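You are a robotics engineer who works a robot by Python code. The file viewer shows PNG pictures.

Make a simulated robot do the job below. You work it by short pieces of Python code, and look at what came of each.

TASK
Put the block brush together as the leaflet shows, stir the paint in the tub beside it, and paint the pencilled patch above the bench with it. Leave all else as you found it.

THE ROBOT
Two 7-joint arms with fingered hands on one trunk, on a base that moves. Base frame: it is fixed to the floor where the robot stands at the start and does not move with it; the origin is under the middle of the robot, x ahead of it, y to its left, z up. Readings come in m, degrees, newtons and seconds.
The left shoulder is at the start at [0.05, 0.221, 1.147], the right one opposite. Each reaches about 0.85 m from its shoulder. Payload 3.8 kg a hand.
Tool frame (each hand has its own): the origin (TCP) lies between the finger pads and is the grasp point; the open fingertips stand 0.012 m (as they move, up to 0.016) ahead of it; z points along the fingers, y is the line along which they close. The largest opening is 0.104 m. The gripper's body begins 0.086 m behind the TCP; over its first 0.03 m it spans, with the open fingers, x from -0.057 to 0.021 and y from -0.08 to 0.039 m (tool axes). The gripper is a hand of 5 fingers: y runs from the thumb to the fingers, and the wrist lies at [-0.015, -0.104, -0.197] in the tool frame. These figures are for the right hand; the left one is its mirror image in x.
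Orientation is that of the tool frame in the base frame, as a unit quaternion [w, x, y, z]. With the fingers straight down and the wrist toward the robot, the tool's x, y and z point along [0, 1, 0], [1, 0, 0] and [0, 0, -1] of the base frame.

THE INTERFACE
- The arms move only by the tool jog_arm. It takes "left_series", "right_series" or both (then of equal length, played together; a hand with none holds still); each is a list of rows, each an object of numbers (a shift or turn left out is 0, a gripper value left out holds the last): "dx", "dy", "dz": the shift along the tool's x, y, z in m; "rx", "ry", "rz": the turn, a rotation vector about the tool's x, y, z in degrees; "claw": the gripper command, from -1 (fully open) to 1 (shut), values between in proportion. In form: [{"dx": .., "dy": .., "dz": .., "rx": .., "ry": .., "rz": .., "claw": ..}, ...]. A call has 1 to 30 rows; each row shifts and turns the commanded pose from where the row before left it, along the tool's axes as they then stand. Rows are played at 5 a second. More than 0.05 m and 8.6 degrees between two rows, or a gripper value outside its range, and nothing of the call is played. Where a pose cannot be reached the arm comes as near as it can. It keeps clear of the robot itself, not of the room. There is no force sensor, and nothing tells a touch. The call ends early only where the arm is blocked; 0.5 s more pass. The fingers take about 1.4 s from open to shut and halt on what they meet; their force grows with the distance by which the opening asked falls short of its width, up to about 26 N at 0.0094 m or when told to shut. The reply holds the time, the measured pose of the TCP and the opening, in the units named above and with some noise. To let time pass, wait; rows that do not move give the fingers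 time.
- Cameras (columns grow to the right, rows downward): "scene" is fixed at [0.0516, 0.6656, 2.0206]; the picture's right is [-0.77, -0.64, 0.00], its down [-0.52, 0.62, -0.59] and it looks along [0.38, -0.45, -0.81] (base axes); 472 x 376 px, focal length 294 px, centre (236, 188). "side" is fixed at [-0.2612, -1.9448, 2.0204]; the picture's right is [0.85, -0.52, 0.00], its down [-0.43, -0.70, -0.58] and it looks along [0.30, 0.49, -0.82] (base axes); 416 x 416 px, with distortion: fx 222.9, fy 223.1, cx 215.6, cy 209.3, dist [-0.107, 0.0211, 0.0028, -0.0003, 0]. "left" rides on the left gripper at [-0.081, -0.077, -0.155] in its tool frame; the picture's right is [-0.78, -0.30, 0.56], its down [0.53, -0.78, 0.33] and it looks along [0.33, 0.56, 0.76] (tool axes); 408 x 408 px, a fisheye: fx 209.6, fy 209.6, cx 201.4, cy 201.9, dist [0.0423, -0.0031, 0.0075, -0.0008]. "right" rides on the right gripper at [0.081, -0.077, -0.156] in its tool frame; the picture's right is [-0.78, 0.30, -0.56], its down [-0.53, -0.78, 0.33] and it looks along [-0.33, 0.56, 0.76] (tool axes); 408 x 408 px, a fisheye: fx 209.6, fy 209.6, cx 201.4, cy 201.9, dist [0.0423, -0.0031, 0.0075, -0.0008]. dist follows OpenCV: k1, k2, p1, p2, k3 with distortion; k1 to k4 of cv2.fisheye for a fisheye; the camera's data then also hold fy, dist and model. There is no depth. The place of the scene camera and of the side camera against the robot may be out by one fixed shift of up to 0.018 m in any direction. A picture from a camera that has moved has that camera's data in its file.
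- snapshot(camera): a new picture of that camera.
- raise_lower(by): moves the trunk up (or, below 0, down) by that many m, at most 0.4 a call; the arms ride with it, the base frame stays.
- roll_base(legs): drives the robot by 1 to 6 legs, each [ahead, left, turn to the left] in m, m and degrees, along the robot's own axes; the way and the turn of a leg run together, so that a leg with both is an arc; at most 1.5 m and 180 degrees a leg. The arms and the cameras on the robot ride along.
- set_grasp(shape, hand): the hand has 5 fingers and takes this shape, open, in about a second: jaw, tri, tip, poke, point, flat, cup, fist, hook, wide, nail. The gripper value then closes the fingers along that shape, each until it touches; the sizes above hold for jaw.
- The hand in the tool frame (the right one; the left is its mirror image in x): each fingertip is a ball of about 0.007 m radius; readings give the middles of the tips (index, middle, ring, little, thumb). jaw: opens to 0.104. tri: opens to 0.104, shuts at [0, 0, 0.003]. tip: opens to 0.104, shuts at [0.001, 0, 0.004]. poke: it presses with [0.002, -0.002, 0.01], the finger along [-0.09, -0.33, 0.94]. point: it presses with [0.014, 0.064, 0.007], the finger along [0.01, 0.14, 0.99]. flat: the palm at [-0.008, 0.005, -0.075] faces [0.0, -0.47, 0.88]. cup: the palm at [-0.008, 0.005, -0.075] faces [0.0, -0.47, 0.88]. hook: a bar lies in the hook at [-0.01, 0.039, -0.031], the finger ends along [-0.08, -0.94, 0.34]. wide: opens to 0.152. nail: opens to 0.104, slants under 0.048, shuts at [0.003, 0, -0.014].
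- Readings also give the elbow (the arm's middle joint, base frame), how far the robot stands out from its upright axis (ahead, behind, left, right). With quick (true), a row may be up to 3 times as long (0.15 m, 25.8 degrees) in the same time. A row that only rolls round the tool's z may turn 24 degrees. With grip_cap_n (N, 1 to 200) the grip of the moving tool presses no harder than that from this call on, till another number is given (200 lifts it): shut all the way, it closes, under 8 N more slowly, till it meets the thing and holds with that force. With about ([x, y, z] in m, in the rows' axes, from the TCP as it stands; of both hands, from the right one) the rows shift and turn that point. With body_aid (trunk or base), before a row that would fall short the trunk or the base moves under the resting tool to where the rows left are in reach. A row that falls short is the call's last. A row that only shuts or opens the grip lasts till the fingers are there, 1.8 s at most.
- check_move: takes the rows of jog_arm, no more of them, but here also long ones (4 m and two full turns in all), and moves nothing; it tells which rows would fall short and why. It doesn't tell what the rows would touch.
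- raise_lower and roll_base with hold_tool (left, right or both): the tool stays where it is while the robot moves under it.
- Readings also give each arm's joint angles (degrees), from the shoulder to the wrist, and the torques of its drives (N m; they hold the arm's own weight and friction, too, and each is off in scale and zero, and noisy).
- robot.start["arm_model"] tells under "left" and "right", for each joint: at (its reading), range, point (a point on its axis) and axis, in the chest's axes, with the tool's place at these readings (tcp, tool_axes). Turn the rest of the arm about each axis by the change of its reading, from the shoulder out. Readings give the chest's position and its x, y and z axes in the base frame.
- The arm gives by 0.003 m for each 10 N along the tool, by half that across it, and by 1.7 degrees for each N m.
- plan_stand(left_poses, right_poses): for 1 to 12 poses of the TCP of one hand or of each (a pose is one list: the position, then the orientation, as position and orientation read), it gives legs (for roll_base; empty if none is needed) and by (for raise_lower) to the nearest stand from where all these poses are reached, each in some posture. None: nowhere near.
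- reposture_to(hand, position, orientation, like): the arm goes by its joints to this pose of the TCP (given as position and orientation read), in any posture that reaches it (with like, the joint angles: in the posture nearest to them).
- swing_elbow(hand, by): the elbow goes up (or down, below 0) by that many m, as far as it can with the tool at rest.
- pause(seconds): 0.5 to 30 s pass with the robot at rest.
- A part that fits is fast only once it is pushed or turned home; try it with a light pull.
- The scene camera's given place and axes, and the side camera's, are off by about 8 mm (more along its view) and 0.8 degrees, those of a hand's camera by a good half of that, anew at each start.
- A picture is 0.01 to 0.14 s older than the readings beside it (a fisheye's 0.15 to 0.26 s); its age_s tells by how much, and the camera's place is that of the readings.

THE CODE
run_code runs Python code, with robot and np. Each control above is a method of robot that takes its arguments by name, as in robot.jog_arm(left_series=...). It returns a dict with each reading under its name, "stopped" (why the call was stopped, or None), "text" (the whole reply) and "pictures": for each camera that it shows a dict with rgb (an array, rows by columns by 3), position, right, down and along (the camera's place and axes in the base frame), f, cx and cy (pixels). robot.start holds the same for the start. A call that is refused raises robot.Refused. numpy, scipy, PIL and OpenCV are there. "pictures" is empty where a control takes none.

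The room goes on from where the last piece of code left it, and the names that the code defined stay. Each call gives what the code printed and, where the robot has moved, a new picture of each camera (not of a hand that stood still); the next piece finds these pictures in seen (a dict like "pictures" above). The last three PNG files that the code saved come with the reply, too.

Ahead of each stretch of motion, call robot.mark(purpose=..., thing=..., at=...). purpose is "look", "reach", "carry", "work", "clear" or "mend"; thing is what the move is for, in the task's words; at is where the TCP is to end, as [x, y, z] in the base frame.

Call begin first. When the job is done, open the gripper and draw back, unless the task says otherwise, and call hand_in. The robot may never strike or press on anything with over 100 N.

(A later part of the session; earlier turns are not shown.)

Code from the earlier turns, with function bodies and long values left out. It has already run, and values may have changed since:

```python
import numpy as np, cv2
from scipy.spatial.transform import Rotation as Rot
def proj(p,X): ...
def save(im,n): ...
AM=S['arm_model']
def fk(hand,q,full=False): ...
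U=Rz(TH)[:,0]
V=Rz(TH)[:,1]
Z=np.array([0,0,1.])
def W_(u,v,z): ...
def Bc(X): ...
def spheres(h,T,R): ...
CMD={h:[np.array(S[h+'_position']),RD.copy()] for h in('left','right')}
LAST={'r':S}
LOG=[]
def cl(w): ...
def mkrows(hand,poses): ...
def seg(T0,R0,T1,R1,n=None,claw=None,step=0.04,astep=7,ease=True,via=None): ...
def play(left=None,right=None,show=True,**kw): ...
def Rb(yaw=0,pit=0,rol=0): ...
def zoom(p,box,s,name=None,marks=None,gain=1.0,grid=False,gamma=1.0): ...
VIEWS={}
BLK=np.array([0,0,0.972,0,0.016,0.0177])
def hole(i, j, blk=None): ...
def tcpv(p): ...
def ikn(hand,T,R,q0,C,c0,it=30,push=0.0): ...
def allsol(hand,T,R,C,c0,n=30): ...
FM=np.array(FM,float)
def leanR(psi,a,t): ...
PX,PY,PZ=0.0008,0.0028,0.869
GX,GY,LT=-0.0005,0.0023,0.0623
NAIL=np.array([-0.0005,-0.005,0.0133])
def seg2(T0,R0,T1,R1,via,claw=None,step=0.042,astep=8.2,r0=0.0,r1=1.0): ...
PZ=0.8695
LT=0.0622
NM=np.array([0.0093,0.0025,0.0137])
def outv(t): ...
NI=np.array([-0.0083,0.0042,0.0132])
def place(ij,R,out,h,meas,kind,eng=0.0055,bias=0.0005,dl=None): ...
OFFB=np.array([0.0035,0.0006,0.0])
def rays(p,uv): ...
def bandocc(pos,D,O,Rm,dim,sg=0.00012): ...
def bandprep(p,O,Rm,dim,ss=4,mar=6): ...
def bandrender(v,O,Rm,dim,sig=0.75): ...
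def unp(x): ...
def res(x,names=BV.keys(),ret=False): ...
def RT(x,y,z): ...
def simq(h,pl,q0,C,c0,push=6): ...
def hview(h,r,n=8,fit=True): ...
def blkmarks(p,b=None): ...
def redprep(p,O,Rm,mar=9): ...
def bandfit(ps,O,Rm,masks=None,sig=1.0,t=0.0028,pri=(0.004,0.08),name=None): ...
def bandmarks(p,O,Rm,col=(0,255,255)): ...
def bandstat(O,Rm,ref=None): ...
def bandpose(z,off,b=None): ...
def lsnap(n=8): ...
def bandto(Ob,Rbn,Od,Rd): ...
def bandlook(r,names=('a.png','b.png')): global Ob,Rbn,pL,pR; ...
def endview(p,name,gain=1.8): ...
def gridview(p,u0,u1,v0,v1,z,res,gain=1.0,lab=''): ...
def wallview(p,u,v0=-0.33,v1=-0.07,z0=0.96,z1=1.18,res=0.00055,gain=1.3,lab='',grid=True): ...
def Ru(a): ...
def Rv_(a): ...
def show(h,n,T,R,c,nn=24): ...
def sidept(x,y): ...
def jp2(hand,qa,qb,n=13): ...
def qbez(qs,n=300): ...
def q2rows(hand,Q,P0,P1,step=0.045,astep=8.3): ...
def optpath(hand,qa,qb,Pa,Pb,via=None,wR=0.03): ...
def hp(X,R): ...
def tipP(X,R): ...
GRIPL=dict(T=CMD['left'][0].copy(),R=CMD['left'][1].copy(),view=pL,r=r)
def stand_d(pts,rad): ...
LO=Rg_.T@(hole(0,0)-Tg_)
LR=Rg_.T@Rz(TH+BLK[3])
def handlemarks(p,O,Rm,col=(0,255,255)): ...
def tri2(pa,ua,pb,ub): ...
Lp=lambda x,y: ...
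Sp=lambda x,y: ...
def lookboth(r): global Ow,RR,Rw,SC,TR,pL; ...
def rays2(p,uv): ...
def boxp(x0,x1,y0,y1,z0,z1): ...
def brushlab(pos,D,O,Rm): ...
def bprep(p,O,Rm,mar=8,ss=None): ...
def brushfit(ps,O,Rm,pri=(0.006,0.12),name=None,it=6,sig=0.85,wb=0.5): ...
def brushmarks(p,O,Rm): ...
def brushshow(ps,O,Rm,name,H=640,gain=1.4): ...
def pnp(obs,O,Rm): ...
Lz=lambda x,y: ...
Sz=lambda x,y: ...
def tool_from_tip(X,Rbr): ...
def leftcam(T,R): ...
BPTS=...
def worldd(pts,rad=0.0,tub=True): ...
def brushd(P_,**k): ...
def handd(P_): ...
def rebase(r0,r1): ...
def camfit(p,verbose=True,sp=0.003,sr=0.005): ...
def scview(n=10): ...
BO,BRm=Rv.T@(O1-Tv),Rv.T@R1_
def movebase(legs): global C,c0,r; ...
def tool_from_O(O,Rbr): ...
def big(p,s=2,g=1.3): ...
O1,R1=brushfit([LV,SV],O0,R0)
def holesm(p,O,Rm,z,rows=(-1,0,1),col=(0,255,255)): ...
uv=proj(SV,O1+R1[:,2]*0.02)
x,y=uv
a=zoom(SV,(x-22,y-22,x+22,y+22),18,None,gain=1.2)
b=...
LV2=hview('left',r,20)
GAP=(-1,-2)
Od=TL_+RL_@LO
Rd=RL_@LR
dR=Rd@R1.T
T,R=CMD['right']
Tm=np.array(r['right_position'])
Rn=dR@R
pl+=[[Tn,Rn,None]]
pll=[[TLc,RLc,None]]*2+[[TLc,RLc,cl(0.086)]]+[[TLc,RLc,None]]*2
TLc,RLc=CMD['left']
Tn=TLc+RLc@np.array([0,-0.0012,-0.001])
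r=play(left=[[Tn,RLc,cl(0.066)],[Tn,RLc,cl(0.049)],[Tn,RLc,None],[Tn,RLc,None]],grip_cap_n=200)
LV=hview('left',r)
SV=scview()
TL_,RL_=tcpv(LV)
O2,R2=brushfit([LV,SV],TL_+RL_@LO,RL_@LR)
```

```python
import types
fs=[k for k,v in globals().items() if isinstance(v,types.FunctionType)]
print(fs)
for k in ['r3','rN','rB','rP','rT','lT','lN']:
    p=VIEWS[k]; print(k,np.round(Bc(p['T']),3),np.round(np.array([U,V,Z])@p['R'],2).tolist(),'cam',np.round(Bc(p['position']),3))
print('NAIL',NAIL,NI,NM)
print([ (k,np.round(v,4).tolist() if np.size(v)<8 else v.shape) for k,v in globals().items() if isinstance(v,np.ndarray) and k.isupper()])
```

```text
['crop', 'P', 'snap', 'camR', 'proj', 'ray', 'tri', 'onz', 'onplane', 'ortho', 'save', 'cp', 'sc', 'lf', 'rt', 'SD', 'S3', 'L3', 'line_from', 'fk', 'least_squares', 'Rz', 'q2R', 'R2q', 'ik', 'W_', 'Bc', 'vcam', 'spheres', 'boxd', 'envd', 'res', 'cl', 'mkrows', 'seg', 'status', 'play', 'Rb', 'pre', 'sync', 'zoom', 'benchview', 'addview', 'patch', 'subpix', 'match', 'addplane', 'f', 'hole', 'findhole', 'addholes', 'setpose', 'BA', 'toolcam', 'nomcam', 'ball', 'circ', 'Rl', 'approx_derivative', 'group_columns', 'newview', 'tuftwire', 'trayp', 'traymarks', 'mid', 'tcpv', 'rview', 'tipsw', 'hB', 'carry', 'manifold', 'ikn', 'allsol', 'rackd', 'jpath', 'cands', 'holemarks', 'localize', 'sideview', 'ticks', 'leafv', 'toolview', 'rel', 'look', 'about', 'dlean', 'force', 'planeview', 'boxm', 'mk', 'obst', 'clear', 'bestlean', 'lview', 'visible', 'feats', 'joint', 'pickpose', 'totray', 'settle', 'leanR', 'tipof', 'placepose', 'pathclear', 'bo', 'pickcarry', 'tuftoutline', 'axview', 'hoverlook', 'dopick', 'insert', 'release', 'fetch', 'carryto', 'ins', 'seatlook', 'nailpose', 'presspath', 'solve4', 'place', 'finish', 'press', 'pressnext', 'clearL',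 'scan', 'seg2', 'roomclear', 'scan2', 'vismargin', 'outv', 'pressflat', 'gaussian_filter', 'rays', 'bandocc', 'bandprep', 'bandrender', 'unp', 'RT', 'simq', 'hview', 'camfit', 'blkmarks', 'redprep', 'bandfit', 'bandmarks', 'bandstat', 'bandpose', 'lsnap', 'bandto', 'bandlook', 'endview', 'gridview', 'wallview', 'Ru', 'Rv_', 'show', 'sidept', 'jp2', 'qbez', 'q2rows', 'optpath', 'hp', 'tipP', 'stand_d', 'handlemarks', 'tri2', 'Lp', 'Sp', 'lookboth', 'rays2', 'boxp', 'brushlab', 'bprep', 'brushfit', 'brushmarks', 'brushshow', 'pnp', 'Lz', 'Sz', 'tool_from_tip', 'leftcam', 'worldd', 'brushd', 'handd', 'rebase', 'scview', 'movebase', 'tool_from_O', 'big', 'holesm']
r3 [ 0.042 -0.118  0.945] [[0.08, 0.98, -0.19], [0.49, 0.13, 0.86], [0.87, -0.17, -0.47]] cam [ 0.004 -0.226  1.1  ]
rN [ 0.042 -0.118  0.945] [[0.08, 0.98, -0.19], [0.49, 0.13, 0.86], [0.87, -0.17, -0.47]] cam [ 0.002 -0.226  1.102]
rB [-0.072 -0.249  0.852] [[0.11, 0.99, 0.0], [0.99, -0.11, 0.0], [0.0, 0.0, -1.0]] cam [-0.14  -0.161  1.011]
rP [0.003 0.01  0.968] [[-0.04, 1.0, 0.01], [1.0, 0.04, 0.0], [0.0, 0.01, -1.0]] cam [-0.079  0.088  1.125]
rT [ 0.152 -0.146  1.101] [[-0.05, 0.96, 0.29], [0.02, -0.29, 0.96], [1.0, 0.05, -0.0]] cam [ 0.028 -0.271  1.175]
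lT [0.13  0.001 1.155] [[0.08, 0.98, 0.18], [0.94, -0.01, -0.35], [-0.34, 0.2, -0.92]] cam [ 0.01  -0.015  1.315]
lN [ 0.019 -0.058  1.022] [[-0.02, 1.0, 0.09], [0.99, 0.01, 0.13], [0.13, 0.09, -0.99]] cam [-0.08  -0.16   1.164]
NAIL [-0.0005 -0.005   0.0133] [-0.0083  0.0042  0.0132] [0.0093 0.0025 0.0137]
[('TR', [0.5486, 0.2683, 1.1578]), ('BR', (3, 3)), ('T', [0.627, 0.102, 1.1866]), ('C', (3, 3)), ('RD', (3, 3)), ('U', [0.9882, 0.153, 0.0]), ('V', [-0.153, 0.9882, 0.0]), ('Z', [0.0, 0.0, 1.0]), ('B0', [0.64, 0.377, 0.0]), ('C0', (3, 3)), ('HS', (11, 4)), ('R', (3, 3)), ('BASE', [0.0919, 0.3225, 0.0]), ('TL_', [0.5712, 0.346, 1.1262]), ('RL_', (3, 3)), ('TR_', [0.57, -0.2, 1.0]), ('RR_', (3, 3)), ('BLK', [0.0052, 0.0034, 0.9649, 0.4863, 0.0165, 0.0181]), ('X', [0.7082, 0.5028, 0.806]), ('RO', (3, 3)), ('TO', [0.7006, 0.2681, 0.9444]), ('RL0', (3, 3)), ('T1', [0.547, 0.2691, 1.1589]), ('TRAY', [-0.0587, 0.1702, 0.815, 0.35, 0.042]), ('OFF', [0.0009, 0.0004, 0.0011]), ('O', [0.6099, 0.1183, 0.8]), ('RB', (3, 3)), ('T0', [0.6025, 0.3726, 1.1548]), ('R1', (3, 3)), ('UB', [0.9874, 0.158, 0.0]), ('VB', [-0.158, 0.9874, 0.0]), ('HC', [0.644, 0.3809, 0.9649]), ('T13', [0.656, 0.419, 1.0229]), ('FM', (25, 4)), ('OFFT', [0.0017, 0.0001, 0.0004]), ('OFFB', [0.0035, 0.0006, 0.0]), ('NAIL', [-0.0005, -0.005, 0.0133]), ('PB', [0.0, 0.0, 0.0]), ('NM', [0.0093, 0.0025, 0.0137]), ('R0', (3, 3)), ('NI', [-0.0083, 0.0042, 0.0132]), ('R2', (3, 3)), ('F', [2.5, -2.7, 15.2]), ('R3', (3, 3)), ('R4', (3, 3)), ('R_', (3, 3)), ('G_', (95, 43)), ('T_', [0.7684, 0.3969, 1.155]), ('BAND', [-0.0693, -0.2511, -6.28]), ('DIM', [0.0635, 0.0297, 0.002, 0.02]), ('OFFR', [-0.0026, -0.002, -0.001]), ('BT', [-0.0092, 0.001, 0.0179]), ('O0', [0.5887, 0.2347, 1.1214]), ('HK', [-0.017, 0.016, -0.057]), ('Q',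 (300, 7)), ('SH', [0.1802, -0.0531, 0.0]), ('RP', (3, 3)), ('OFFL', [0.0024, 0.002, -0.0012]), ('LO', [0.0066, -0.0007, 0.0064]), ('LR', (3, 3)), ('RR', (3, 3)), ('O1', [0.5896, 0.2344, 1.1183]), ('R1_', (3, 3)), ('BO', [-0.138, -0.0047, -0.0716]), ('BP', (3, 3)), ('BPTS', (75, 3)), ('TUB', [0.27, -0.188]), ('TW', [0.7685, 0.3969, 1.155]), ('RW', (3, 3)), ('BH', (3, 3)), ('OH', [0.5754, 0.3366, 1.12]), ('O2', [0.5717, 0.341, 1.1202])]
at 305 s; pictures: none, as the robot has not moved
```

```python
print(GX,GY,LT,PX,PY,PZ)
r=LAST['r']; C=np.array(r['chest axes']).T; c0=np.array(r['chest position'])
T,R=CMD['right']; print(np.round(np.array([U,V,Z])@R,2))
for L in LOG[::-1]:
    d=L[0]
    if d.get('left_gripper_width',1)<0.012 and 'left_fingertips' in d: print(d['time_s'],d['left_gripper_width'],np.round(np.array(d['left_fingertips'])*1000,1).tolist()); break
k=0
for L in LOG:
    d=L[0]
    if 'left_fingertips' in d and k%6==0: print(d['time_s'],d['left_gripper_width'],np.round(np.array(d['left_fingertips'])*1000).astype(int).tolist(),d['left_joint angles'],d['right_joint angles'])
    k+=1
```

```text
-0.0005 0.0023 0.0622 0.0008 0.0028 0.8695
[[-0.07  0.97  0.24]
 [-1.   -0.07 -0.03]
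 [-0.01 -0.24  0.97]]
265.1 0.0003 [[-8.6, 3.2, 3.0], [10.4, -0.2, 1.5], [24.8, -4.0, -66.3], [37.5, -5.1, -70.5], [-1.0, -4.2, 3.2]]
3.8 0.027 [[-9, 21, 4], [10, 19, 4], [25, -7, -55], [38, -8, -62], [-1, -23, 3]] [-20.1, 137.1, 47.9, 117.4, 96.1, -60.4, 66.2] [54.6, 58.8, -39.2, 87.6, -65.7, 56.8, -153.3]
22.1 0.0039 [[-8, 10, 4], [10, 8, 4], [26, -5, -66], [37, -6, -71], [1, -10, 3]] [84.5, 11.5, -55.4, 84.3, 37.9, -99.3, 52.7] [57.4, 47.0, -43.7, 76.0, -70.7, 54.7, -157.5]
32.2 0.0 [[-9, 4, 4], [8, 5, 4], [25, -5, -66], [37, -7, -71], [1, -2, 2]] [79.4, 13.1, -44.0, 69.5, 74.2, -82.9, -26.4] [57.3, 46.9, -43.7, 75.7, -70.7, 54.7, -157.7]
45.7 0.0053 [[-9, 12, 4], [9, 5, 2], [25, -4, -65], [38, -5, -71], [0, -10, 3]] [90.9, 5.2, -59.9, 67.4, 47.1, -100.0, 55.1] [57.3, 46.9, -43.7, 75.8, -70.7, 54.7, -157.6]
56.4 0.0016 [[-9, 10, 5], [9, 3, 2], [25, -7, -60], [36, -8, -66], [2, -9, 2]] [69.0, 35.3, -61.7, 85.0, 48.0, -64.8, 30.0] [57.3, 46.9, -43.7, 75.7, -70.7, 54.7, -157.7]
68.4 0.0 [[-9, 4, 4], [10, 1, 2], [26, -4, -67], [37, -4, -71], [0, -4, 3]] [91.3, 6.6, -62.7, 68.4, 49.3, -98.3, 56.8] [57.2, 46.8, -43.7, 75.6, -70.6, 54.7, -157.8]
87.3 0.0065 [[-9, 9, 3], [8, 8, 4], [24, -5, -64], [36, -6, -71], [0, -12, 4]] [102.8, -0.3, -78.9, 56.8, 65.5, -89.6, 60.4] [57.3, 46.9, -43.7, 75.7, -70.7, 54.7, -157.7]
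100.7 0.0039 [[-9, 8, 4], [9, 8, 4], [25, -5, -66], [37, -5, -71], [1, -10, 3]] [95.7, 31.4, -74.0, 95.1, 82.7, -66.8, -7.6] [57.4, 47.0, -43.7, 75.9, -70.7, 54.7, -157.5]
115.5 0.0108 [[-9, 13, 4], [9, 13, 4], [25, -6, -58], [36, -7, -65], [0, -15, 3]] [96.4, 28.3, -74.5, 93.2, 80.9, -66.7, -5.3] [57.3, 46.9, -43.7, 75.7, -70.6, 54.7, -157.8]
136.0 0.0046 [[-10, 11, 4], [9, 9, 3], [24, -4, -66], [36, -5, -71], [0, -11, 2]] [96.7, 23.2, -75.7, 90.3, 78.8, -65.8, -2.8] [57.3, 46.9, -43.7, 75.7, -70.6, 54.7, -157.7]
148.5 0.0037 [[-9, 8, 3], [9, 8, 4], [24, -7, -56], [36, -8, -62], [-1, -13, 4]] [81.8, 51.7, -80.8, 87.4, 55.6, -56.9, 43.6] [57.4, 47.0, -43.7, 75.8, -70.7, 54.7, -157.6]
158.6 0.0 [[-8, 2, 4], [8, 0, 3], [24, -5, -65], [38, -6, -71], [-1, -4, 3]] [95.8, 20.2, -75.5, 87.9, 77.8, -65.0, -2.8] [57.3, 46.9, -43.7, 75.8, -70.7, 54.7, -157.7]
165.0 0.0 [[-9, 4, 4], [9, -5, -1], [24, -5, -65], [38, -6, -71], [-1, -4, 2]] [94.2, 29.0, -74.1, 94.0, 80.1, -65.2, -5.9] [57.4, 47.0, -43.7, 75.9, -70.7, 54.7, -157.5]
178.5 0.0003 [[-8, 3, 3], [9, 3, 4], [25, -7, -61], [37, -8, -67], [0, -4, 3]] [93.9, 30.7, -73.4, 91.8, 63.9, -72.7, 49.2] [57.2, 46.8, -43.7, 75.5, -70.6, 54.7, -157.9]
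195.2 0.0048 [[-8, 13, 4], [9, 8, 4], [25, -5, -65], [37, -6, -70], [0, -10, 2]] [93.8, 37.3, -75.2, 107.7, 57.2, -72.0, 60.0] [57.4, 47.0, -43.7, 75.8, -70.7, 54.7, -157.6]
202.5 0.0002 [[-8, 1, 2], [9, 3, 4], [25, -4, -66], [37, -5, -71], [1, -6, 2]] [92.8, 35.9, -74.4, 102.0, 58.6, -69.4, 56.3] [57.3, 46.9, -43.7, 75.7, -70.6, 54.7, -157.8]
218.2 0.0059 [[-9, 11, 4], [9, 9, 4], [26, -7, -58], [37, -8, -62], [0, -11, 3]] [86.8, 42.1, -88.0, 87.1, 52.4, -59.8, 54.8] [57.4, 46.9, -43.9, 75.7, -70.5, 54.6, -157.8]
234.8 0.0044 [[-10, 9, 5], [8, 8, 3], [25, -4, -65], [37, -6, -70], [0, -12, 3]] [107.8, 3.9, -90.6, 85.4, 54.2, -90.3, 79.3] [57.0, 46.6, -43.7, 75.3, -70.7, 54.7, -158.1]
241.8 0.0003 [[-9, 3, 3], [10, -2, 0], [25, -4, -66], [38, -5, -70], [-1, -4, 3]] [106.7, 0.4, -90.1, 75.0, 56.0, -87.6, 72.9] [57.2, 46.8, -43.6, 75.6, -70.7, 54.7, -157.8]
254.7 0.0003 [[-9, 3, 3], [10, 0, 2], [25, -4, -66], [38, -5, -70], [-1, -4, 3]] [78.4, 41.5, -68.2, 76.8, 102.4, -59.3, 23.1] [82.9, 26.9, -67.5, 97.6, -134.9, 88.7, -120.5]
277.8 0.0533 [[-6, 33, 4], [11, 33, 4], [27, 33, 0], [42, 40, -12], [-2, -37, 3]] [103.2, 14.7, -89.4, 86.1, 59.4, -81.2, 74.2] [16.3, 68.4, -34.3, 120.0, 83.0, 71.4, 137.2]
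293.0 0.1029 [[-6, 57, 3], [12, 59, 4], [28, 59, 0], [44, 57, -18], [0, -60, 2]] [84.6, 83.6, -86.2, 128.5, 34.1, 10.0, 138.3] [70.4, 72.7, -71.6, 121.8, 147.1, 13.1, 19.5]
at 305 s; pictures: none, as the robot has not moved
```

```python
ALLF=[(i,j) for i in(-1,1) for j in range(-3,4) if (i,j)!=GAP]+[(0,3),(0,-3)]
OB=np.array([(0,13.2*k,60.5,6.3) for k in(-2.5,-1.5,-.5,.5,1.5,2.5)]+[(18*i,16.5*j,51,6.5) for i,j in ALLF],float)
def clearM(M,psi,lu,lv,eng,op=0):
    # M: spheres (x,y,s,r) in the tuft frame, s from the tuft's tip
    c,s_=np.cos(np.radians(psi)),np.sin(np.radians(psi)); y=M[:,1]+op*np.sign(M[:,1])
    P=np.stack([y*c-M[:,0]*s_,y*s_+M[:,0]*c,M[:,2]-eng],1)
    P=P@Rot.from_rotvec(np.radians([-lv,lu,0])).as_matrix().T+[18*GAP[0],16.5*GAP[1],0]
    dr=np.hypot(P[:,None,0]-OB[:,0],P[:,None,1]-OB[:,1])-OB[:,3]; dz=P[:,None,2]-OB[:,2]
    d=np.where((dr>0)&(dz>0),np.hypot(dr,dz),np.maximum(dr,dz))-M[:,3:4]
    return d.min()
def minlean(M,eng,need=0.3):
    out=[]
    for psi in range(-180,180,15):
        for a in np.arange(0,21,1):
            m,t=max((min(clearM(M,psi,a*np.cos(t),a*np.sin(t),eng),clearM(M,psi,a*np.cos(t),a*np.sin(t),eng,2)+0.5),t) for t in np.radians(np.arange(120,241,15)))
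            if m>=need: out.append((int(a),psi,round(np.degrees(t)))); break
    return sorted(out)[:6]
isb=FM[:,3]>2
for nm,M in [('nail L63',FM+[0,0,63,0]),('nail L65',FM+[0,0,65,0]),('tri L63',FM[isb]+[0,0,63,0]),('tri L66',FM[isb]+[0,0,66,0]),
             ('tip top 62',np.array([(0,s*13.6,62,7) for s in(1,-1)]+[(0,s*17,69,7.5) for s in(1,-1)],float)),
             ('tip side 60',np.array([(0,s*13.6,60,7) for s in(1,-1)]+[(7.5,s*17,60,7.5) for s in(1,-1)],float))]:
    for eng in(4,6): print(nm,eng,minlean(M,eng))
```

```text
nail L63 4 [(11, -165, 180), (11, -60, 150), (11, 60, 210), (11, 165, 180), (12, -180, 180), (12, -150, 195)]
nail L63 6 [(12, -60, 165), (12, 60, 195), (13, -180, 180), (13, -165, 195), (13, 165, 165), (14, -150, 210)]
nail L65 4 [(10, -165, 165), (10, -150, 195), (10, -60, 150), (10, 60, 210), (10, 150, 165), (10, 165, 195)]
nail L65 6 [(11, -165, 180), (11, -60, 150), (11, 60, 210), (11, 165, 180), (12, -180, 180), (12, -150, 195)]
tri L63 4 [(10, -60, 165), (10, 60, 195), (11, -165, 180), (11, 165, 180), (12, -180, 180), (12, -150, 195)]
tri L63 6 [(12, -60, 165), (12, 60, 195), (13, -180, 180), (13, -165, 195), (13, 165, 165), (14, -150, 210)]
tri L66 4 [(5, 150, 210), (6, -75, 210), (7, 0, 195), (7, 75, 165), (8, -150, 180), (8, -60, 180)]
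tri L66 6 [(9, -60, 165), (9, 60, 195), (10, -165, 180), (10, 165, 180), (11, -180, 180), (11, -150, 195)]
tip top 62 4 [(1, -45, 225), (1, 135, 225), (2, -60, 165), (2, 120, 165), (3, -120, 195), (3, 60, 195)]
tip top 62 6 [(5, -45, 150), (5, 135, 150), (7, -30, 180), (7, 150, 180), (8, -135, 210), (8, 45, 210)]
tip side 60 4 [(12, 75, 210), (12, 105, 150), (13, -180, 180), (13, -120, 210), (13, -60, 150), (13, 15, 210)]
tip side 60 6 [(14, 15, 210), (14, 165, 150), (15, -180, 165), (15, 0, 195), (15, 30, 225), (15, 45, 240)]
at 305 s; pictures: none, as the robot has not moved
```

```python
B3=np.array([U,V,Z])
for d,cm in LOG:
    if 'left_position' not in d or d['time_s']>245: continue
    T_,R_=cm['left']; tip=Bc(T_+R_@np.array([GX,GY,LT]))+OFFB
    rel_=(tip-BLK[:3])*1000
    if abs(rel_[0])<30 and abs(rel_[1])<60:
        ax=B3@(-R_[:,2]); y=B3@R_[:,1]
        print('%.1f'%d['time_s'],'ij %.2f %.2f'%(rel_[0]/18.1,rel_[1]/16.5),'z %.1f'%rel_[2],'lean %.1f %.1f'%(np.degrees(ax[0]),np.degrees(ax[1])),'psi %.0f'%np.degrees(np.arctan2(y[1],y[0])),'w',d['left_gripper_width'])
```

```text
13.7 ij 1.17 2.00 z 22.9 lean 0.0 0.0 psi 0 w 0.0058
22.1 ij 1.22 2.02 z 20.9 lean 0.0 0.0 psi 0 w 0.0039
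23.2 ij 1.01 2.09 z 4.9 lean 0.0 0.0 psi 0 w 0.0055
25.8 ij 1.15 1.89 z 15.6 lean 2.5 0.0 psi -70 w 0.0036
27.6 ij 1.15 1.83 z -4.0 lean 0.0 3.5 psi -70 w 0.0036
29.3 ij 1.15 1.83 z -4.0 lean 0.0 3.5 psi -70 w 0.0129
31.2 ij 1.35 1.12 z -9.0 lean 0.0 3.5 psi -70 w 0.0
32.2 ij 1.29 1.12 z -18.0 lean 0.0 3.5 psi -70 w 0.0
34.6 ij 1.09 1.80 z -11.5 lean 0.0 3.5 psi -70 w 0.0068
35.5 ij 1.09 1.80 z -6.5 lean 0.0 3.5 psi -70 w 0.006
37.7 ij 1.09 1.80 z 17.5 lean 0.0 3.5 psi -70 w 0.0246
45.7 ij 1.04 1.12 z 8.7 lean 10.9 1.0 psi 6 w 0.0053
46.7 ij 0.89 1.12 z -4.1 lean 10.9 1.0 psi 6 w 0.0051
47.8 ij 0.97 1.12 z -4.1 lean 10.9 1.0 psi 6 w 0.0047
48.9 ij 1.03 1.12 z 3.5 lean 8.4 1.0 psi 6 w 0.0043
50.1 ij 1.12 1.11 z -3.4 lean 8.4 1.0 psi 6 w 0.0043
52.2 ij 1.12 1.11 z 8.6 lean 8.4 1.0 psi 6 w 0.0129
62.0 ij 1.06 0.05 z 5.5 lean 10.9 1.0 psi 6 w 0.0062
63.0 ij 0.98 0.04 z -5.3 lean 10.9 1.0 psi 6 w 0.0062
64.9 ij 1.03 0.04 z 6.7 lean 10.9 1.0 psi 6 w 0.0129
67.0 ij 0.86 0.01 z -7.9 lean 10.9 1.0 psi 6 w 0.0
68.4 ij 0.92 1.14 z -7.9 lean 10.9 1.0 psi 6 w 0.0
75.7 ij 1.01 -0.97 z 4.0 lean 11.4 1.0 psi 5 w 0.0052
76.9 ij 0.82 -1.13 z -8.2 lean 11.4 1.0 psi 5 w 0.005
78.8 ij 0.88 -1.13 z 7.8 lean 11.4 1.0 psi 5 w 0.012
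87.3 ij 1.02 -1.97 z 4.0 lean 11.4 1.0 psi 5 w 0.0065
88.3 ij 0.99 -1.91 z -6.6 lean 11.4 1.0 psi 5 w 0.0064
90.0 ij 1.05 -1.91 z 9.4 lean 11.4 1.0 psi 5 w 0.0121
91.5 ij 0.91 -1.86 z -7.9 lean 11.4 1.0 psi 5 w 0.0
92.8 ij 0.91 -0.86 z -7.9 lean 11.4 1.0 psi 5 w 0.0
100.7 ij -1.09 2.00 z 4.4 lean -10.1 -3.7 psi -68 w 0.0039
102.0 ij -0.93 1.94 z -7.4 lean -10.1 -3.7 psi -68 w 0.0047
103.8 ij -0.98 1.92 z 8.6 lean -10.1 -3.7 psi -68 w 0.0107
112.4 ij -0.99 0.88 z 3.7 lean -10.5 -3.8 psi -67 w 0.0055
113.7 ij -0.80 0.89 z -6.2 lean -10.5 -3.8 psi -67 w 0.0054
115.5 ij -0.85 0.87 z 9.8 lean -10.5 -3.8 psi -67 w 0.0108
124.2 ij -0.95 -0.11 z 3.7 lean -10.5 -3.8 psi -67 w 0.0053
125.5 ij -0.96 -0.23 z -6.1 lean -10.5 -3.8 psi -67 w 0.0045
127.4 ij -1.01 -0.25 z 9.9 lean -10.5 -3.8 psi -67 w 0.0106
136.0 ij -0.93 -1.12 z 4.5 lean -10.5 -3.8 psi -67 w 0.0046
137.1 ij -0.97 -1.18 z -5.6 lean -10.5 -3.8 psi -67 w 0.0046
139.0 ij -1.02 -1.20 z 10.4 lean -10.5 -3.8 psi -67 w 0.0109
140.9 ij -0.97 -1.18 z -5.6 lean -10.5 -3.8 psi -67 w 0.0081
142.3 ij -0.93 -1.05 z -6.5 lean -10.5 -3.8 psi -67 w 0.0072
143.8 ij -0.99 -1.07 z 9.5 lean -10.5 -3.8 psi -67 w 0.0115
152.5 ij -0.95 -2.15 z 4.7 lean -9.9 -3.2 psi -67 w 0.0042
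153.7 ij -0.80 -2.18 z -5.0 lean -11.4 -3.2 psi -67 w 0.0042
154.1 ij -0.79 -2.17 z -6.1 lean -11.4 -3.2 psi -67 w 0.0042
155.8 ij -0.84 -2.19 z 9.9 lean -11.4 -3.2 psi -67 w 0.0134
157.1 ij -1.34 -2.15 z 13.7 lean -9.9 -3.2 psi -67 w 0.0
158.6 ij -0.98 -2.19 z -5.7 lean -9.9 -3.2 psi -67 w 0.0
159.0 ij -0.98 -2.18 z -8.7 lean -9.9 -3.2 psi -67 w 0.0
160.5 ij -0.99 -1.18 z -8.7 lean -9.9 -3.2 psi -67 w 0.0
161.7 ij -0.98 -1.05 z -8.7 lean -9.9 -3.2 psi -67 w 0.0
162.4 ij -0.98 -1.05 z -13.7 lean -9.9 -3.2 psi -67 w 0.0
163.8 ij -0.99 -0.05 z -12.7 lean -9.9 -3.2 psi -67 w 0.0
165.0 ij -1.00 0.94 z -12.7 lean -9.9 -3.2 psi -67 w 0.0
166.2 ij -1.01 1.94 z -12.7 lean -9.9 -3.2 psi -67 w 0.0
173.7 ij 1.10 3.01 z 4.7 lean 1.3 7.4 psi -15 w 0.0041
175.1 ij 1.01 2.77 z -2.5 lean 1.3 7.4 psi -15 w 0.0041
177.0 ij 1.02 2.83 z 13.5 lean 1.3 7.4 psi -15 w 0.0115
178.5 ij 0.96 3.01 z -6.8 lean 1.3 7.4 psi -15 w 0.0003
185.3 ij -0.01 2.95 z 6.7 lean -5.2 9.0 psi -14 w 0.0038
186.6 ij 0.10 2.73 z -5.0 lean -5.2 9.0 psi -14 w 0.0044
188.3 ij 0.08 2.78 z 11.0 lean -5.2 9.0 psi -14 w 0.0103
195.2 ij -0.98 2.76 z 5.5 lean -5.2 9.0 psi -14 w 0.0048
196.4 ij -0.98 2.88 z -2.0 lean -5.2 9.0 psi -14 w 0.0049
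197.2 ij -0.98 2.88 z -2.0 lean -8.2 9.0 psi -14 w 0.0049
197.8 ij -0.95 2.85 z -4.9 lean -8.2 9.0 psi -14 w 0.0049
199.5 ij -0.99 2.89 z 11.1 lean -8.2 9.0 psi -14 w 0.0124
201.1 ij -0.81 2.82 z -8.3 lean -3.6 9.8 psi -14 w 0.0002
202.5 ij 0.21 2.83 z -8.3 lean -3.6 9.8 psi -14 w 0.0002
210.3 ij 1.09 -3.18 z 5.8 lean 1.4 -3.8 psi -8 w 0.0071
211.5 ij 0.99 -3.11 z -5.6 lean 1.4 -3.8 psi -8 w 0.0071
212.2 ij 0.99 -3.10 z -7.1 lean 1.4 -3.8 psi -8 w 0.0071
213.7 ij 1.01 -3.16 z 8.9 lean 1.4 -3.8 psi -8 w 0.0107
222.3 ij -0.03 -3.20 z 5.4 lean -8.4 -7.0 psi -0 w 0.0043
223.4 ij 0.10 -2.98 z -6.6 lean -8.4 -7.0 psi -0 w 0.0042
224.1 ij 0.12 -2.96 z -8.4 lean -8.4 -7.0 psi -0 w 0.0049
225.8 ij 0.07 -3.00 z 7.6 lean -8.4 -7.0 psi -0 w 0.01
234.8 ij -0.99 -3.02 z 4.7 lean -8.4 -7.0 psi -0 w 0.0044
235.9 ij -0.79 -2.89 z -6.5 lean -8.4 -7.0 psi -0 w 0.0044
236.4 ij -0.77 -2.87 z -9.2 lean -8.4 -7.0 psi -0 w 0.0046
238.1 ij -0.81 -2.91 z 6.8 lean -8.4 -7.0 psi -0 w 0.0104
239.8 ij -0.77 -3.19 z -10.2 lean -4.5 -7.8 psi 0 w 0.0003
241.3 ij 0.23 -3.18 z -10.2 lean -4.5 -7.8 psi 0 w 0.0003
241.8 ij 0.23 -3.18 z -14.2 lean -4.5 -7.8 psi 0 w 0.0003
243.1 ij 1.23 -3.18 z -13.2 lean -4.5 -7.8 psi 0 w 0.0003
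at 305 s; pictures: none, as the robot has not moved
```

```python
r=LAST['r']; qR=np.array(r['right_joint angles']); qL=np.array(r['left_joint angles'])
print(np.array(AM['right']['range']).tolist())
T,R=CMD['right']
Ta=T+R@np.array([0,-0.005,-0.016]); Tb=Ta+R@np.array([0.115,0,0])
rel1=[[T,R,-1.0],[T,R,None],[T+(Ta-T)*0.5,R,None],[Ta,R,None]]+seg(Ta,R,Tb,R,n=4)
RN=VIEWS['rN']['R']; TN=W_(0.02,-0.15,0.975)
p2=seg2(Tb,R,TN,RN,[W_(-0.04,-0.33,1.10)])
RI=leanR(60,12,195); TI=hole(*GAP)-RI@np.array([0,GY,LT+0.02])
p3=seg2(TN,RN,TI,RI,[W_(0.0,-0.15,1.1)])
o=simq('right',rel1+p2+p3,qR,C,c0)
print(len(rel1),len(p2),len(p3))
for P_,(q,e,m) in zip(rel1+p2+p3,o): print(np.round(Bc(P_[0]),3),np.round(q),round(e,4),round(m),handd(P_))
print(robot.check_move(right_series=mkrows('right',(rel1+p2)[:30]))['text'][:600])
for s_ in allsol('right',TI,RI,C,c0): print(np.round(s_[0]),round(s_[1]),np.round(Bc(s_[2]),2))
```

```text
[[-66.0, 170.0], [-23.0, 147.0], [-147.0, 147.0], [2.0, 144.0], [-164.0, 164.0], [-115.0, 115.0], [-172.0, 172.0]]
8 15 11
[-0.06  -0.163  1.189] [ 30.  28. -42. 120.  96.  53.  90.] 0.0 24 (0.138, 'stand')
[-0.06  -0.163  1.189] [ 30.  28. -42. 120.  96.  52.  90.] 0.0 24 (0.138, 'stand')
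[-0.064 -0.163  1.182] [ 28.  28. -42. 121.  95.  53.  91.] 0.0 23 (0.134, 'stand')
[-0.068 -0.163  1.175] [ 27.  29. -43. 121.  93.  53.  92.] 0.0 23 (0.13, 'stand')
[-0.07  -0.187  1.174] [ 25.  33. -40. 123.  94.  53.  94.] 0.0 21 (0.143, 'stand')
[-0.072 -0.22   1.174] [ 22.  38. -36. 125.  96.  52.  98.] 0.0 19 (0.162, 'stand')
[-0.075 -0.253  1.174] [ 19.  44. -31. 127.  97.  52. 103.] 0.0 17 (0.174, 'bench')
[-0.077 -0.277  1.174] [ 16.  48. -28. 127.  97.  52. 107.] 0.0 17 (0.175, 'bench')
[-0.069 -0.285  1.159] [ 14.  55. -27. 124.  91.  49. 115.] 0.0 20 (0.155, 'bench')
[-0.061 -0.289  1.143] [ 14.  60. -28. 119.  83.  47. 123.] 0.0 25 (0.138, 'bench')
[-0.053 -0.288  1.126] [ 16.  64. -31. 115.  75.  46. 129.] 0.0 29 (0.123, 'bench')
[-0.045 -0.284  1.11 ] [ 20.  67. -35. 110.  67.  45. 134.] 0.0 34 (0.113, 'bench')
[-0.038 -0.276  1.095] [ 25.  68. -40. 106.  59.  44. 139.] 0.0 33 (0.111, 'bench')
[-0.031 -0.267  1.08 ] [ 32.  69. -46. 103.  51.  42. 143.] 0.0 29 (0.113, 'bench')
[-0.024 -0.257  1.067] [ 39.  70. -52. 100.  42.  41. 147.] 0.0 25 (0.12, 'bench')
[-0.018 -0.245  1.054] [ 47.  70. -59.  97.  35.  39. 151.] 0.0 21 (0.13, 'bench')
[-0.012 -0.233  1.041] [ 56.  70. -67.  95.  27.  37. 154.] 0.0 18 (0.141, 'bench')
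[-0.006 -0.22   1.029] [ 66.  69. -77.  93.  19.  36. 158.] 0.0 14 (0.136, 'frame')
[-0.001 -0.207  1.018] [ 77.  68. -87.  92.  13.  34. 161.] 0.0 11 (0.131, 'frame')
[ 0.005 -0.193  1.007] [  89.   66. -100.   91.    8.   32.  164.] 0.0 8 (0.128, 'frame')
[ 0.01  -0.179  0.996] [ 101.   62. -113.   90.    5.   30.  166.] 0.0 6 (0.126, 'frame')
[ 0.015 -0.165  0.985] [ 112.   56. -125.   89.    5.   29.  167.] 0.0 5 (0.114, 'stand')
[ 0.02  -0.15   0.975] [ 120.   49. -135.   88.    6.   27.  167.] 0.0 5 (0.098, 'stand')
[ 0.017 -0.149  0.992] [ 125.   47. -139.   89.    5.   28.  164.] 0.0 8 (0.102, 'stand')
[ 0.014 -0.148  1.008] [ 130.   46. -140.   89.    2.   29.  162.] 0.0 7 (0.108, 'stand')
[ 0.01  -0.144  1.024] [ 133.   45. -141.   90.   -2.   30.  161.] 0.0 6 (0.115, 'stand')
[ 0.005 -0.137  1.039] [ 137.   43. -141.   91.   -7.   30.  160.] 0.0 6 (0.122, 'stand')
[ 0.    -0.127  1.051] [ 139.   42. -141.   93.  -11.   30.  160.] 0.0 6 (0.128, 'stand')
[-0.006 -0.114  1.059] [ 142.   39. -140.   95.  -15.   29.  159.] 0.0 7 (0.13, 'stand')
[-0.012 -0.098  1.062] [ 144.   37. -140.   96.  -19.   28.  158.] 0.0 7 (0.13, 'stand')
[-0.017 -0.082  1.061] [ 145.   34. -140.   98.  -22.   26.  156.] 0.0 7 (0.128, 'stand')
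[-0.022 -0.066  1.057] [ 147.   30. -141.  100.  -25.   23.  155.] 0.0 6 (0.126, 'stand')
[-0.026 -0.051  1.052] [ 148.   26. -141.  101.  -27.   20.  153.] 0.0 6 (0.122, 'stand')
[-0.03  -0.036  1.045] [ 150.   21. -143.  103.  -29.   17.  151.] 0.0 4 (0.116, 'stand')
every row is in reach
right fingertips at the last pose, as now bent (base frame): [[0.693, 0.186, 1.008], [0.692, 0.178, 0.993], [0.691, 0.168, 0.979], [0.693, 0.163, 0.964], [0.74, 0.232, 1.032]]
[ 81.  34. -58. 103.  71. -69.  -1.] 41 [-0.27 -0.4   1.09]
[  52.   -7.  -13.  103.   30. -104.  -28.] 11 [-0.3  -0.22  0.97]
[  61.   15.  -31.  103. -128.   90.  168.] 4 [-0.27 -0.32  1.  ]
[-45. 147.  57. 103. 111. -29.  -2.] 0 [-0.3 -0.4  1.3]
at 305 s; pictures: scene, side
```

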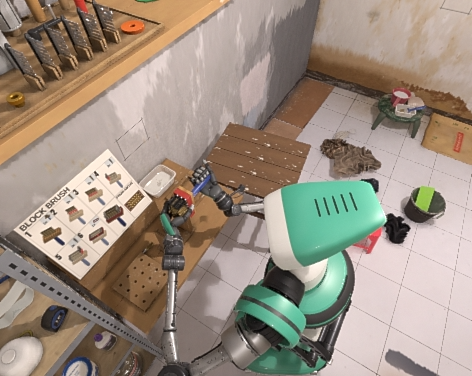

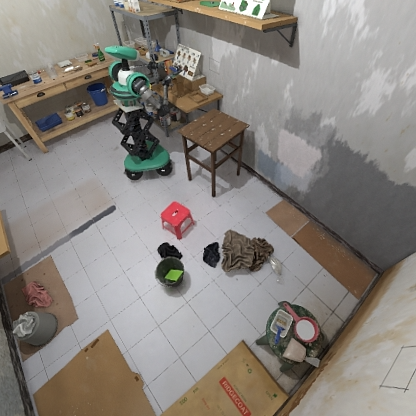

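```python
qb=o[len(rel1)-1][0]
RWr=Rb(55); TWr=W_(0.03,-0.17,1.03)
qw,e,m=ikn('right',TWr,RWr,[81,34,-58,103,71,-69,-1],C,c0,it=40,push=20); print(np.round(qw),e,m)
# left path
TLc,RLc=CMD['left']; RS=GRIPL['R']; TS=GRIPL['T']
LO2=RL_.T@(O2-TL_); LR2=RL_.T@R2
Thov=TS+0.022*Z
pL=seg2(TLc,RLc,Thov,RS,[W_(-0.075,-0.01,1.10),W_(0.0,-0.005,1.06)],r1=0.72); pL+=[[Thov,RS,None]]
oL=simq('left',pL,qL,C,c0)
for P_,(q,e,m) in zip(pL,oL):
    pts=P_[0]+(LO2+BPTS@LR2.T)@P_[1].T
    print(np.round(Bc(P_[0]),3),np.round(q),round(m),'brush-stand',round(stand_d(pts,0),3),'tail',np.round(Bc(P_[0]+P_[1]@(LO2+LR2@[0,0,-0.155])),3))
print(robot.check_move(left_series=mkrows('left',pL))['text'][:200])
cL,rL=spheres('left',Thov,RS)
for f_ in np.linspace(0,1,11):
    q=qb+(qw-qb)*f_; t,R_=fk('right',q); t=C@t+c0; R_=C@R_; cR,rR=spheres('right',t,R_)
    d=(np.linalg.norm(cR[:,None]-cL[None],axis=2)-rR[:,None]-rL[None]).min()
    print(np.round(Bc(t),3),np.round(B3@R_[:,2],2),handd([t,R_]),'to left',round(d,3))
print(np.round(BPTS[::5]*1000))
```

```text
[ 87.  41. -61.  82.  89. -74. -17.] 1.1821363862169554e-06 40.595105499031234
[-0.072 -0.02   1.118] [ 72.  64. -66. 124.  64. -14. 102.] 20 brush-stand 0.098 tail [-0.075 -0.178  1.093]
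[-0.067 -0.017  1.11 ] [ 79.  64. -70. 123.  70. -20.  95.] 21 brush-stand 0.089 tail [-0.071 -0.17   1.064]
[-0.061 -0.015  1.102] [ 83.  63. -72. 121.  73. -28.  90.] 23 brush-stand 0.085 tail [-0.065 -0.16   1.036]
[-0.055 -0.013  1.095] [ 87.  60. -72. 120.  74. -36.  87.] 24 brush-stand 0.084 tail [-0.059 -0.148  1.01 ]
[-0.048 -0.011  1.088] [ 90.  57. -73. 118.  73. -43.  84.] 26 brush-stand 0.08 tail [-0.052 -0.134  0.985]
[-0.042 -0.01   1.081] [ 93.  54. -74. 115.  73. -51.  82.] 29 brush-stand 0.071 tail [-0.046 -0.117  0.962]
[-0.035 -0.009  1.073] [ 96.  50. -76. 113.  71. -58.  80.] 31 brush-stand 0.064 tail [-0.039 -0.099  0.941]
[-0.029 -0.008  1.066] [ 99.  46. -78. 110.  70. -64.  78.] 34 brush-stand 0.059 tail [-0.033 -0.08   0.923]
[-0.023 -0.007  1.058] [102.  41. -80. 107.  68. -70.  76.] 37 brush-stand 0.057 tail [-0.027 -0.059  0.906]
[-0.017 -0.007  1.05 ] [104.  37. -83. 104.  67. -75.  73.] 40 brush-stand 0.057 tail [-0.021 -0.038  0.893]
[-0.012 -0.006  1.041] [106.  32. -86. 100.  65. -80.  71.] 35 brush-stand 0.057 tail [-0.016 -0.016  0.882]
[-0.003 -0.005  1.022] [106.  29. -89.  97.  63. -81.  70.] 34 brush-stand 0.043 tail [-0.007 -0.002  0.862]
[ 0.003 -0.005  0.994] [104.  29. -91.  97.  61. -78.  71.] 37 brush-stand 0.015 tail [-0.001 -0.001  0.834]
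[ 0.003 -0.005  0.994] [104.  29. -91.  97.  61. -78.  71.] 37 brush-stand 0.015 tail [-0.001 -0.001  0.834]
every row is in reach
left fingertips at the last pose, as now bent (base frame): [[0.676, 0.373, 0.99], [0.674, 0.389, 0.99], [0.672, 0.405, 0.994], [0.675, 0.422, 1.006], [0.606, 0.367, 0.991]]
[-0.077 -0.277  1.174] [ 0.24 -0.03  0.97] (0.175, 'bench') to left 0.113
[-0.047 -0.22   1.178] [0.26 0.29 0.92] (0.174, 'bench') to left 0.082
[-0.024 -0.165  1.172] [0.24 0.59 0.77] (0.154, 'stand') to left 0.036
[-0.007 -0.117  1.157] [0.2  0.82 0.54] (0.136, 'stand') to left -0.017
[ 0.005 -0.079  1.133] [0.14 0.96 0.25] (0.122, 'stand') to left -0.002
[ 0.014 -0.056  1.104] [ 0.08  0.99 -0.07] (0.113, 'stand') to left 0.015
[ 0.021 -0.049  1.074] [ 0.04  0.92 -0.38] (0.108, 'stand') to left 0.026
[ 0.026 -0.059  1.048] [ 0.01  0.76 -0.65] (0.1, 'stand') to left 0.018
[ 0.03  -0.085  1.03 ] [-0.01  0.53 -0.85] (0.097, 'stand') to left 0.015
[ 0.032 -0.123  1.023] [-0.01  0.27 -0.96] (0.105, 'stand') to left 0.026
[ 0.03 -0.17  1.03] [-0. -0. -1.] (0.12, 'stand') to left 0.051
[[-30. -64. -24.]
 [-30. -21.  10.]
 [-30.  43. -24.]
 [  0. -64.  10.]
 [  0.   0. -24.]
 [  0.  43.  10.]
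 [ 30. -43. -24.]
 [ 30.   0.  10.]
 [ 30.  64. -24.]
 [-25. -37.  52.]
 [-25.  19.  30.]
 [-25.  56.  52.]
 [ 25. -19.  30.]
 [ 25.  19.  52.]
 [  0. -40.  60.]]
at 305 s; pictures: scene, side
```

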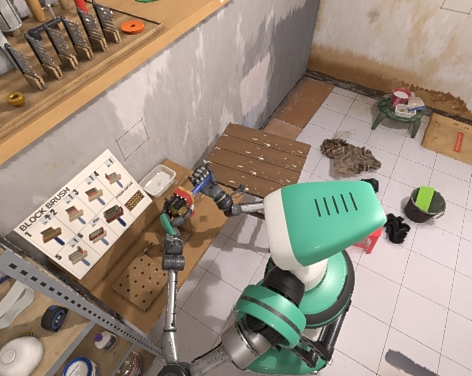

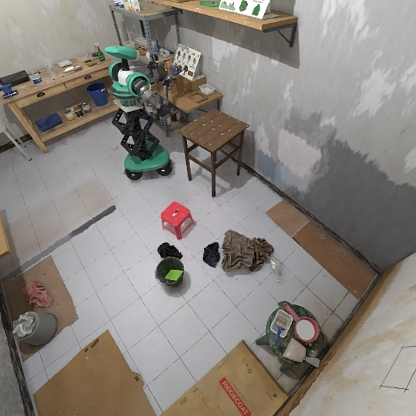

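```python
HPT=np.array([[0,0,-z] for z in np.arange(0.03,0.15,0.01)])
pL=seg2(TLc,RLc,Thov,RS,[W_(-0.085,-0.005,1.08),W_(-0.075,0.0,1.01),W_(0.0,-0.005,1.02)],r1=0.62); pL+=[[Thov,RS,None]]
oL=simq('left',pL,qL,C,c0); dmin=1
Pp=[TLc,RLc]
for P_,(q,e,m) in zip(pL,oL):
    ds=[]
    for a in seg(Pp[0],Pp[1],P_[0],P_[1],n=4,ease=False):
        ds.append(min(stand_d(a[0]+(LO2+HPT@LR2.T)@a[1].T,0.014),stand_d(a[0]+(LO2+BPTS@LR2.T)@a[1].T,0)))
    Pp=P_; dmin=min(dmin,min(ds)); print(np.round(Bc(P_[0]),3),np.round(q),round(m),round(min(ds),3))
print(robot.check_move(left_series=mkrows('left',pL))['text'][:60])
assert dmin>0.012
robot.mark(purpose='clear',thing='brush handle, now held by the left hand',at=Tb.tolist())
r=play(right=rel1)
LV=hview('left',r); SV=scview(); TL_,RL_=tcpv(LV)
O2,R2=brushfit([LV,SV],TL_+RL_@LO2,RL_@LR2); LO2=RL_.T@(O2-TL_); LR2=RL_.T@R2; print(np.round(LO2*1000,1),np.round(LR2,3))
brushshow([LV,SV],O2,R2,'a.png')
```

```text
[-0.075 -0.02   1.118] [ 71.  64. -65. 125.  63. -15. 103.] 19 0.098
[-0.076 -0.018  1.109] [ 77.  65. -68. 125.  68. -21.  97.] 19 0.089
[-0.077 -0.015  1.1  ] [ 81.  64. -69. 125.  70. -29.  93.] 19 0.084
[-0.077 -0.013  1.091] [ 85.  62. -70. 125.  70. -38.  90.] 19 0.082
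[-0.076 -0.011  1.081] [ 88.  60. -71. 124.  70. -46.  88.] 20 0.06
[-0.074 -0.009  1.072] [ 91.  56. -72. 123.  69. -54.  86.] 21 0.039
[-0.071 -0.007  1.063] [ 94.  53. -74. 121.  68. -62.  84.] 23 0.026
[-0.067 -0.006  1.055] [ 97.  48. -76. 118.  67. -69.  82.] 26 0.021
[-0.062 -0.005  1.046] [100.  44. -79. 116.  65. -75.  80.] 28 0.017
[-0.056 -0.004  1.039] [103.  39. -82. 112.  64. -81.  78.] 32 0.016
[-0.05  -0.004  1.032] [106.  34. -86. 108.  64. -85.  76.] 30 0.023
[-0.019 -0.004  1.013] [105.  31. -88. 102.  62. -82.  73.] 33 0.031
[ 0.003 -0.005  0.994] [103.  29. -90.  97.  60. -79.  71.] 36 0.015
[ 0.003 -0.005  0.994] [103.  29. -90.  97.  60. -79.  71.] 36 0.015
every row is in reach
left fingertips at the last pose, as n
t 307.4 stopped None chest [0.0921, 0.2543, 1.155] base [0.0842, 0.2536, 9.0]
right B [-0.0781 -0.2814  1.1767] err mm [-1.4 -4.1  2.9] deg [-0.67  0.25  0.48] w 0.0399 q [17.2, 52.8, -29.1, 128.3, 99.7, 54.0, 107.6]
left feats 34 med 0.12 shift [ 0.9  3.2 -2.6] [-0.12 -0.18 -0.29]
brushfit it 3 moved [ 0.2 -0.2 -0.2] [-0.4  1.1 -0.4] sd [0.1 0.2 0.1] [0.2 0.1 0.2]
[ 6.1 -0.2  5.4] [[ 0.008  1.     0.021]
 [ 1.    -0.008  0.03 ]
 [ 0.031  0.021 -0.999]]
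at 307 s; pictures: scene, right, side, a.png
```

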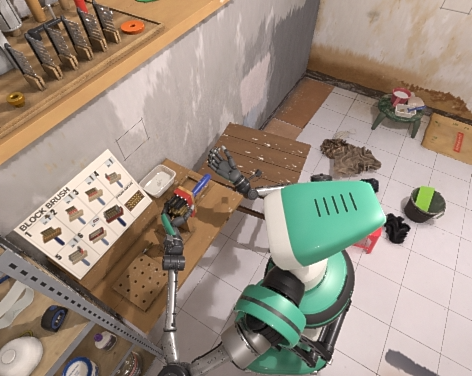

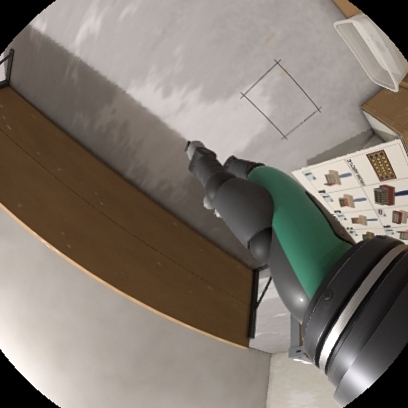

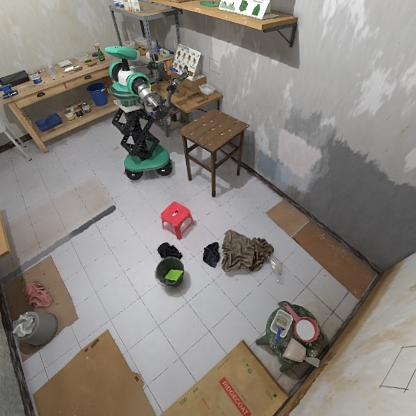

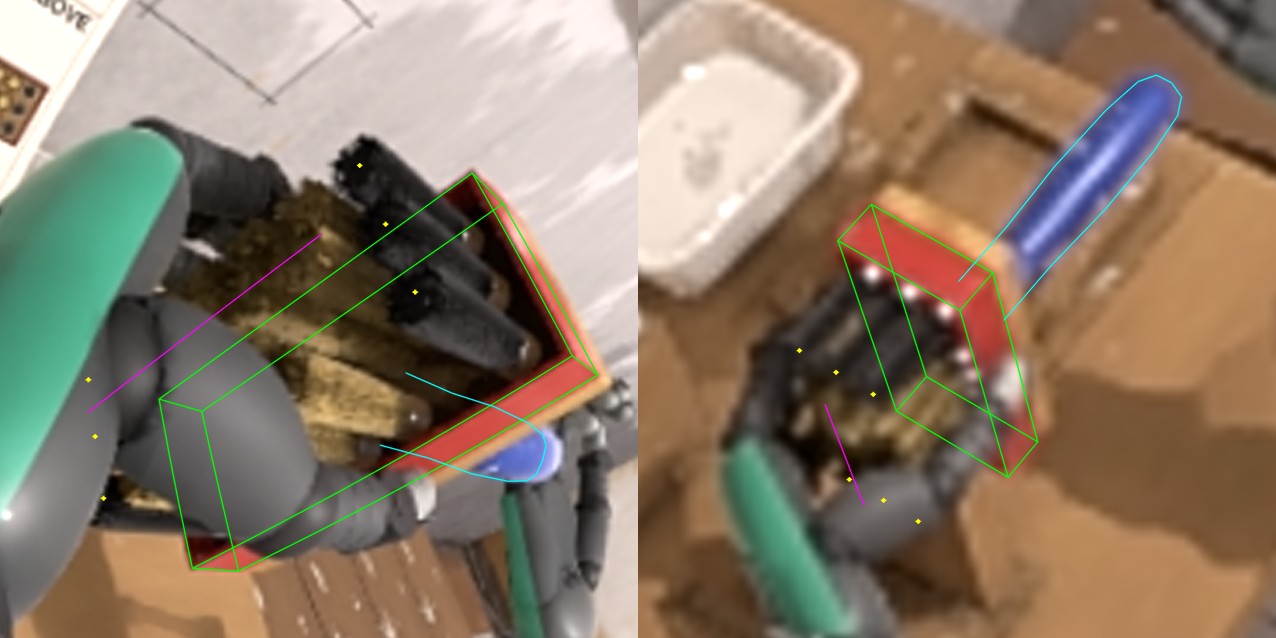

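```python
robot.mark(purpose='mend',thing='carry the brush to its stand',at=Thov.tolist())
r=play(left=pL)
LV=hview('left',r,12); SV=scview(); TL_,RL_=tcpv(LV)
G0=GRIPL['view']; TG,RG=tcpv(G0)
Og,Rg=brushfit([G0],TG+RG@LO,RG@LR)
O2,R2=brushfit([LV],TL_+RL_@LO2,RL_@LR2)
print('seated ref',Bc(Og),np.round(Rot.from_matrix(B3@Rg).as_rotvec(degrees=True),2),'tcp',Bc(TG))
print('now',Bc(O2),np.round(Rot.from_matrix(B3@R2).as_rotvec(degrees=True),2),'tcp',Bc(TL_))
print(np.round(RG.T@(Og-TG)*1000,1),np.round(RL_.T@(O2-TL_)*1000,1))
a=zoom(LV,(190,150,340,310),5,None,gain=1.6); b=zoom(G0,(190,150,340,310),5,None,gain=1.6)
save(np.hstack([a,b]),'a.png'); brushshow([LV,G0],O2,R2,'b.png')
```

```text
t 310.6 stopped None chest [0.0914, 0.2533, 1.1575] base [0.0841, 0.2536, 9.0]
left B [ 0.0007 -0.0042  0.9923] err mm [-2.1  0.5 -1.3] deg [-0.07 -0.09  0.28] w 0.0539 q [99.7, 29.1, -86.3, 97.1, 57.8, -80.9, 70.1]
left feats 59 med 0.06 shift [ 2.   0.9 -0.4] [ 0.05  0.15 -0.2 ]
brushfit it 5 moved [-0.5 -1.   0.6] [-2.   0.9  0.3] sd [0.1 0.1 0.3] [0.2 0.2 0.1]
brushfit it 4 moved [-0.6 -0.9  1.5] [-2.5 -0.2 -0.7] sd [0.1 0.1 0.3] [0.2 0.2 0.1]
seated ref [0.0046 0.0025 0.9656] [-1.81  1.15  0.78] tcp [ 0.006  -0.0033  0.9713]
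now [0.002  0.0024 0.9886] [-3.64  2.07  0.31] tcp [ 0.003  -0.0029  0.9925]
[ 5.7 -1.3  5.8] [ 5.3 -0.9  3.9]
at 311 s; pictures: scene, left, side, a.png, b.png
```

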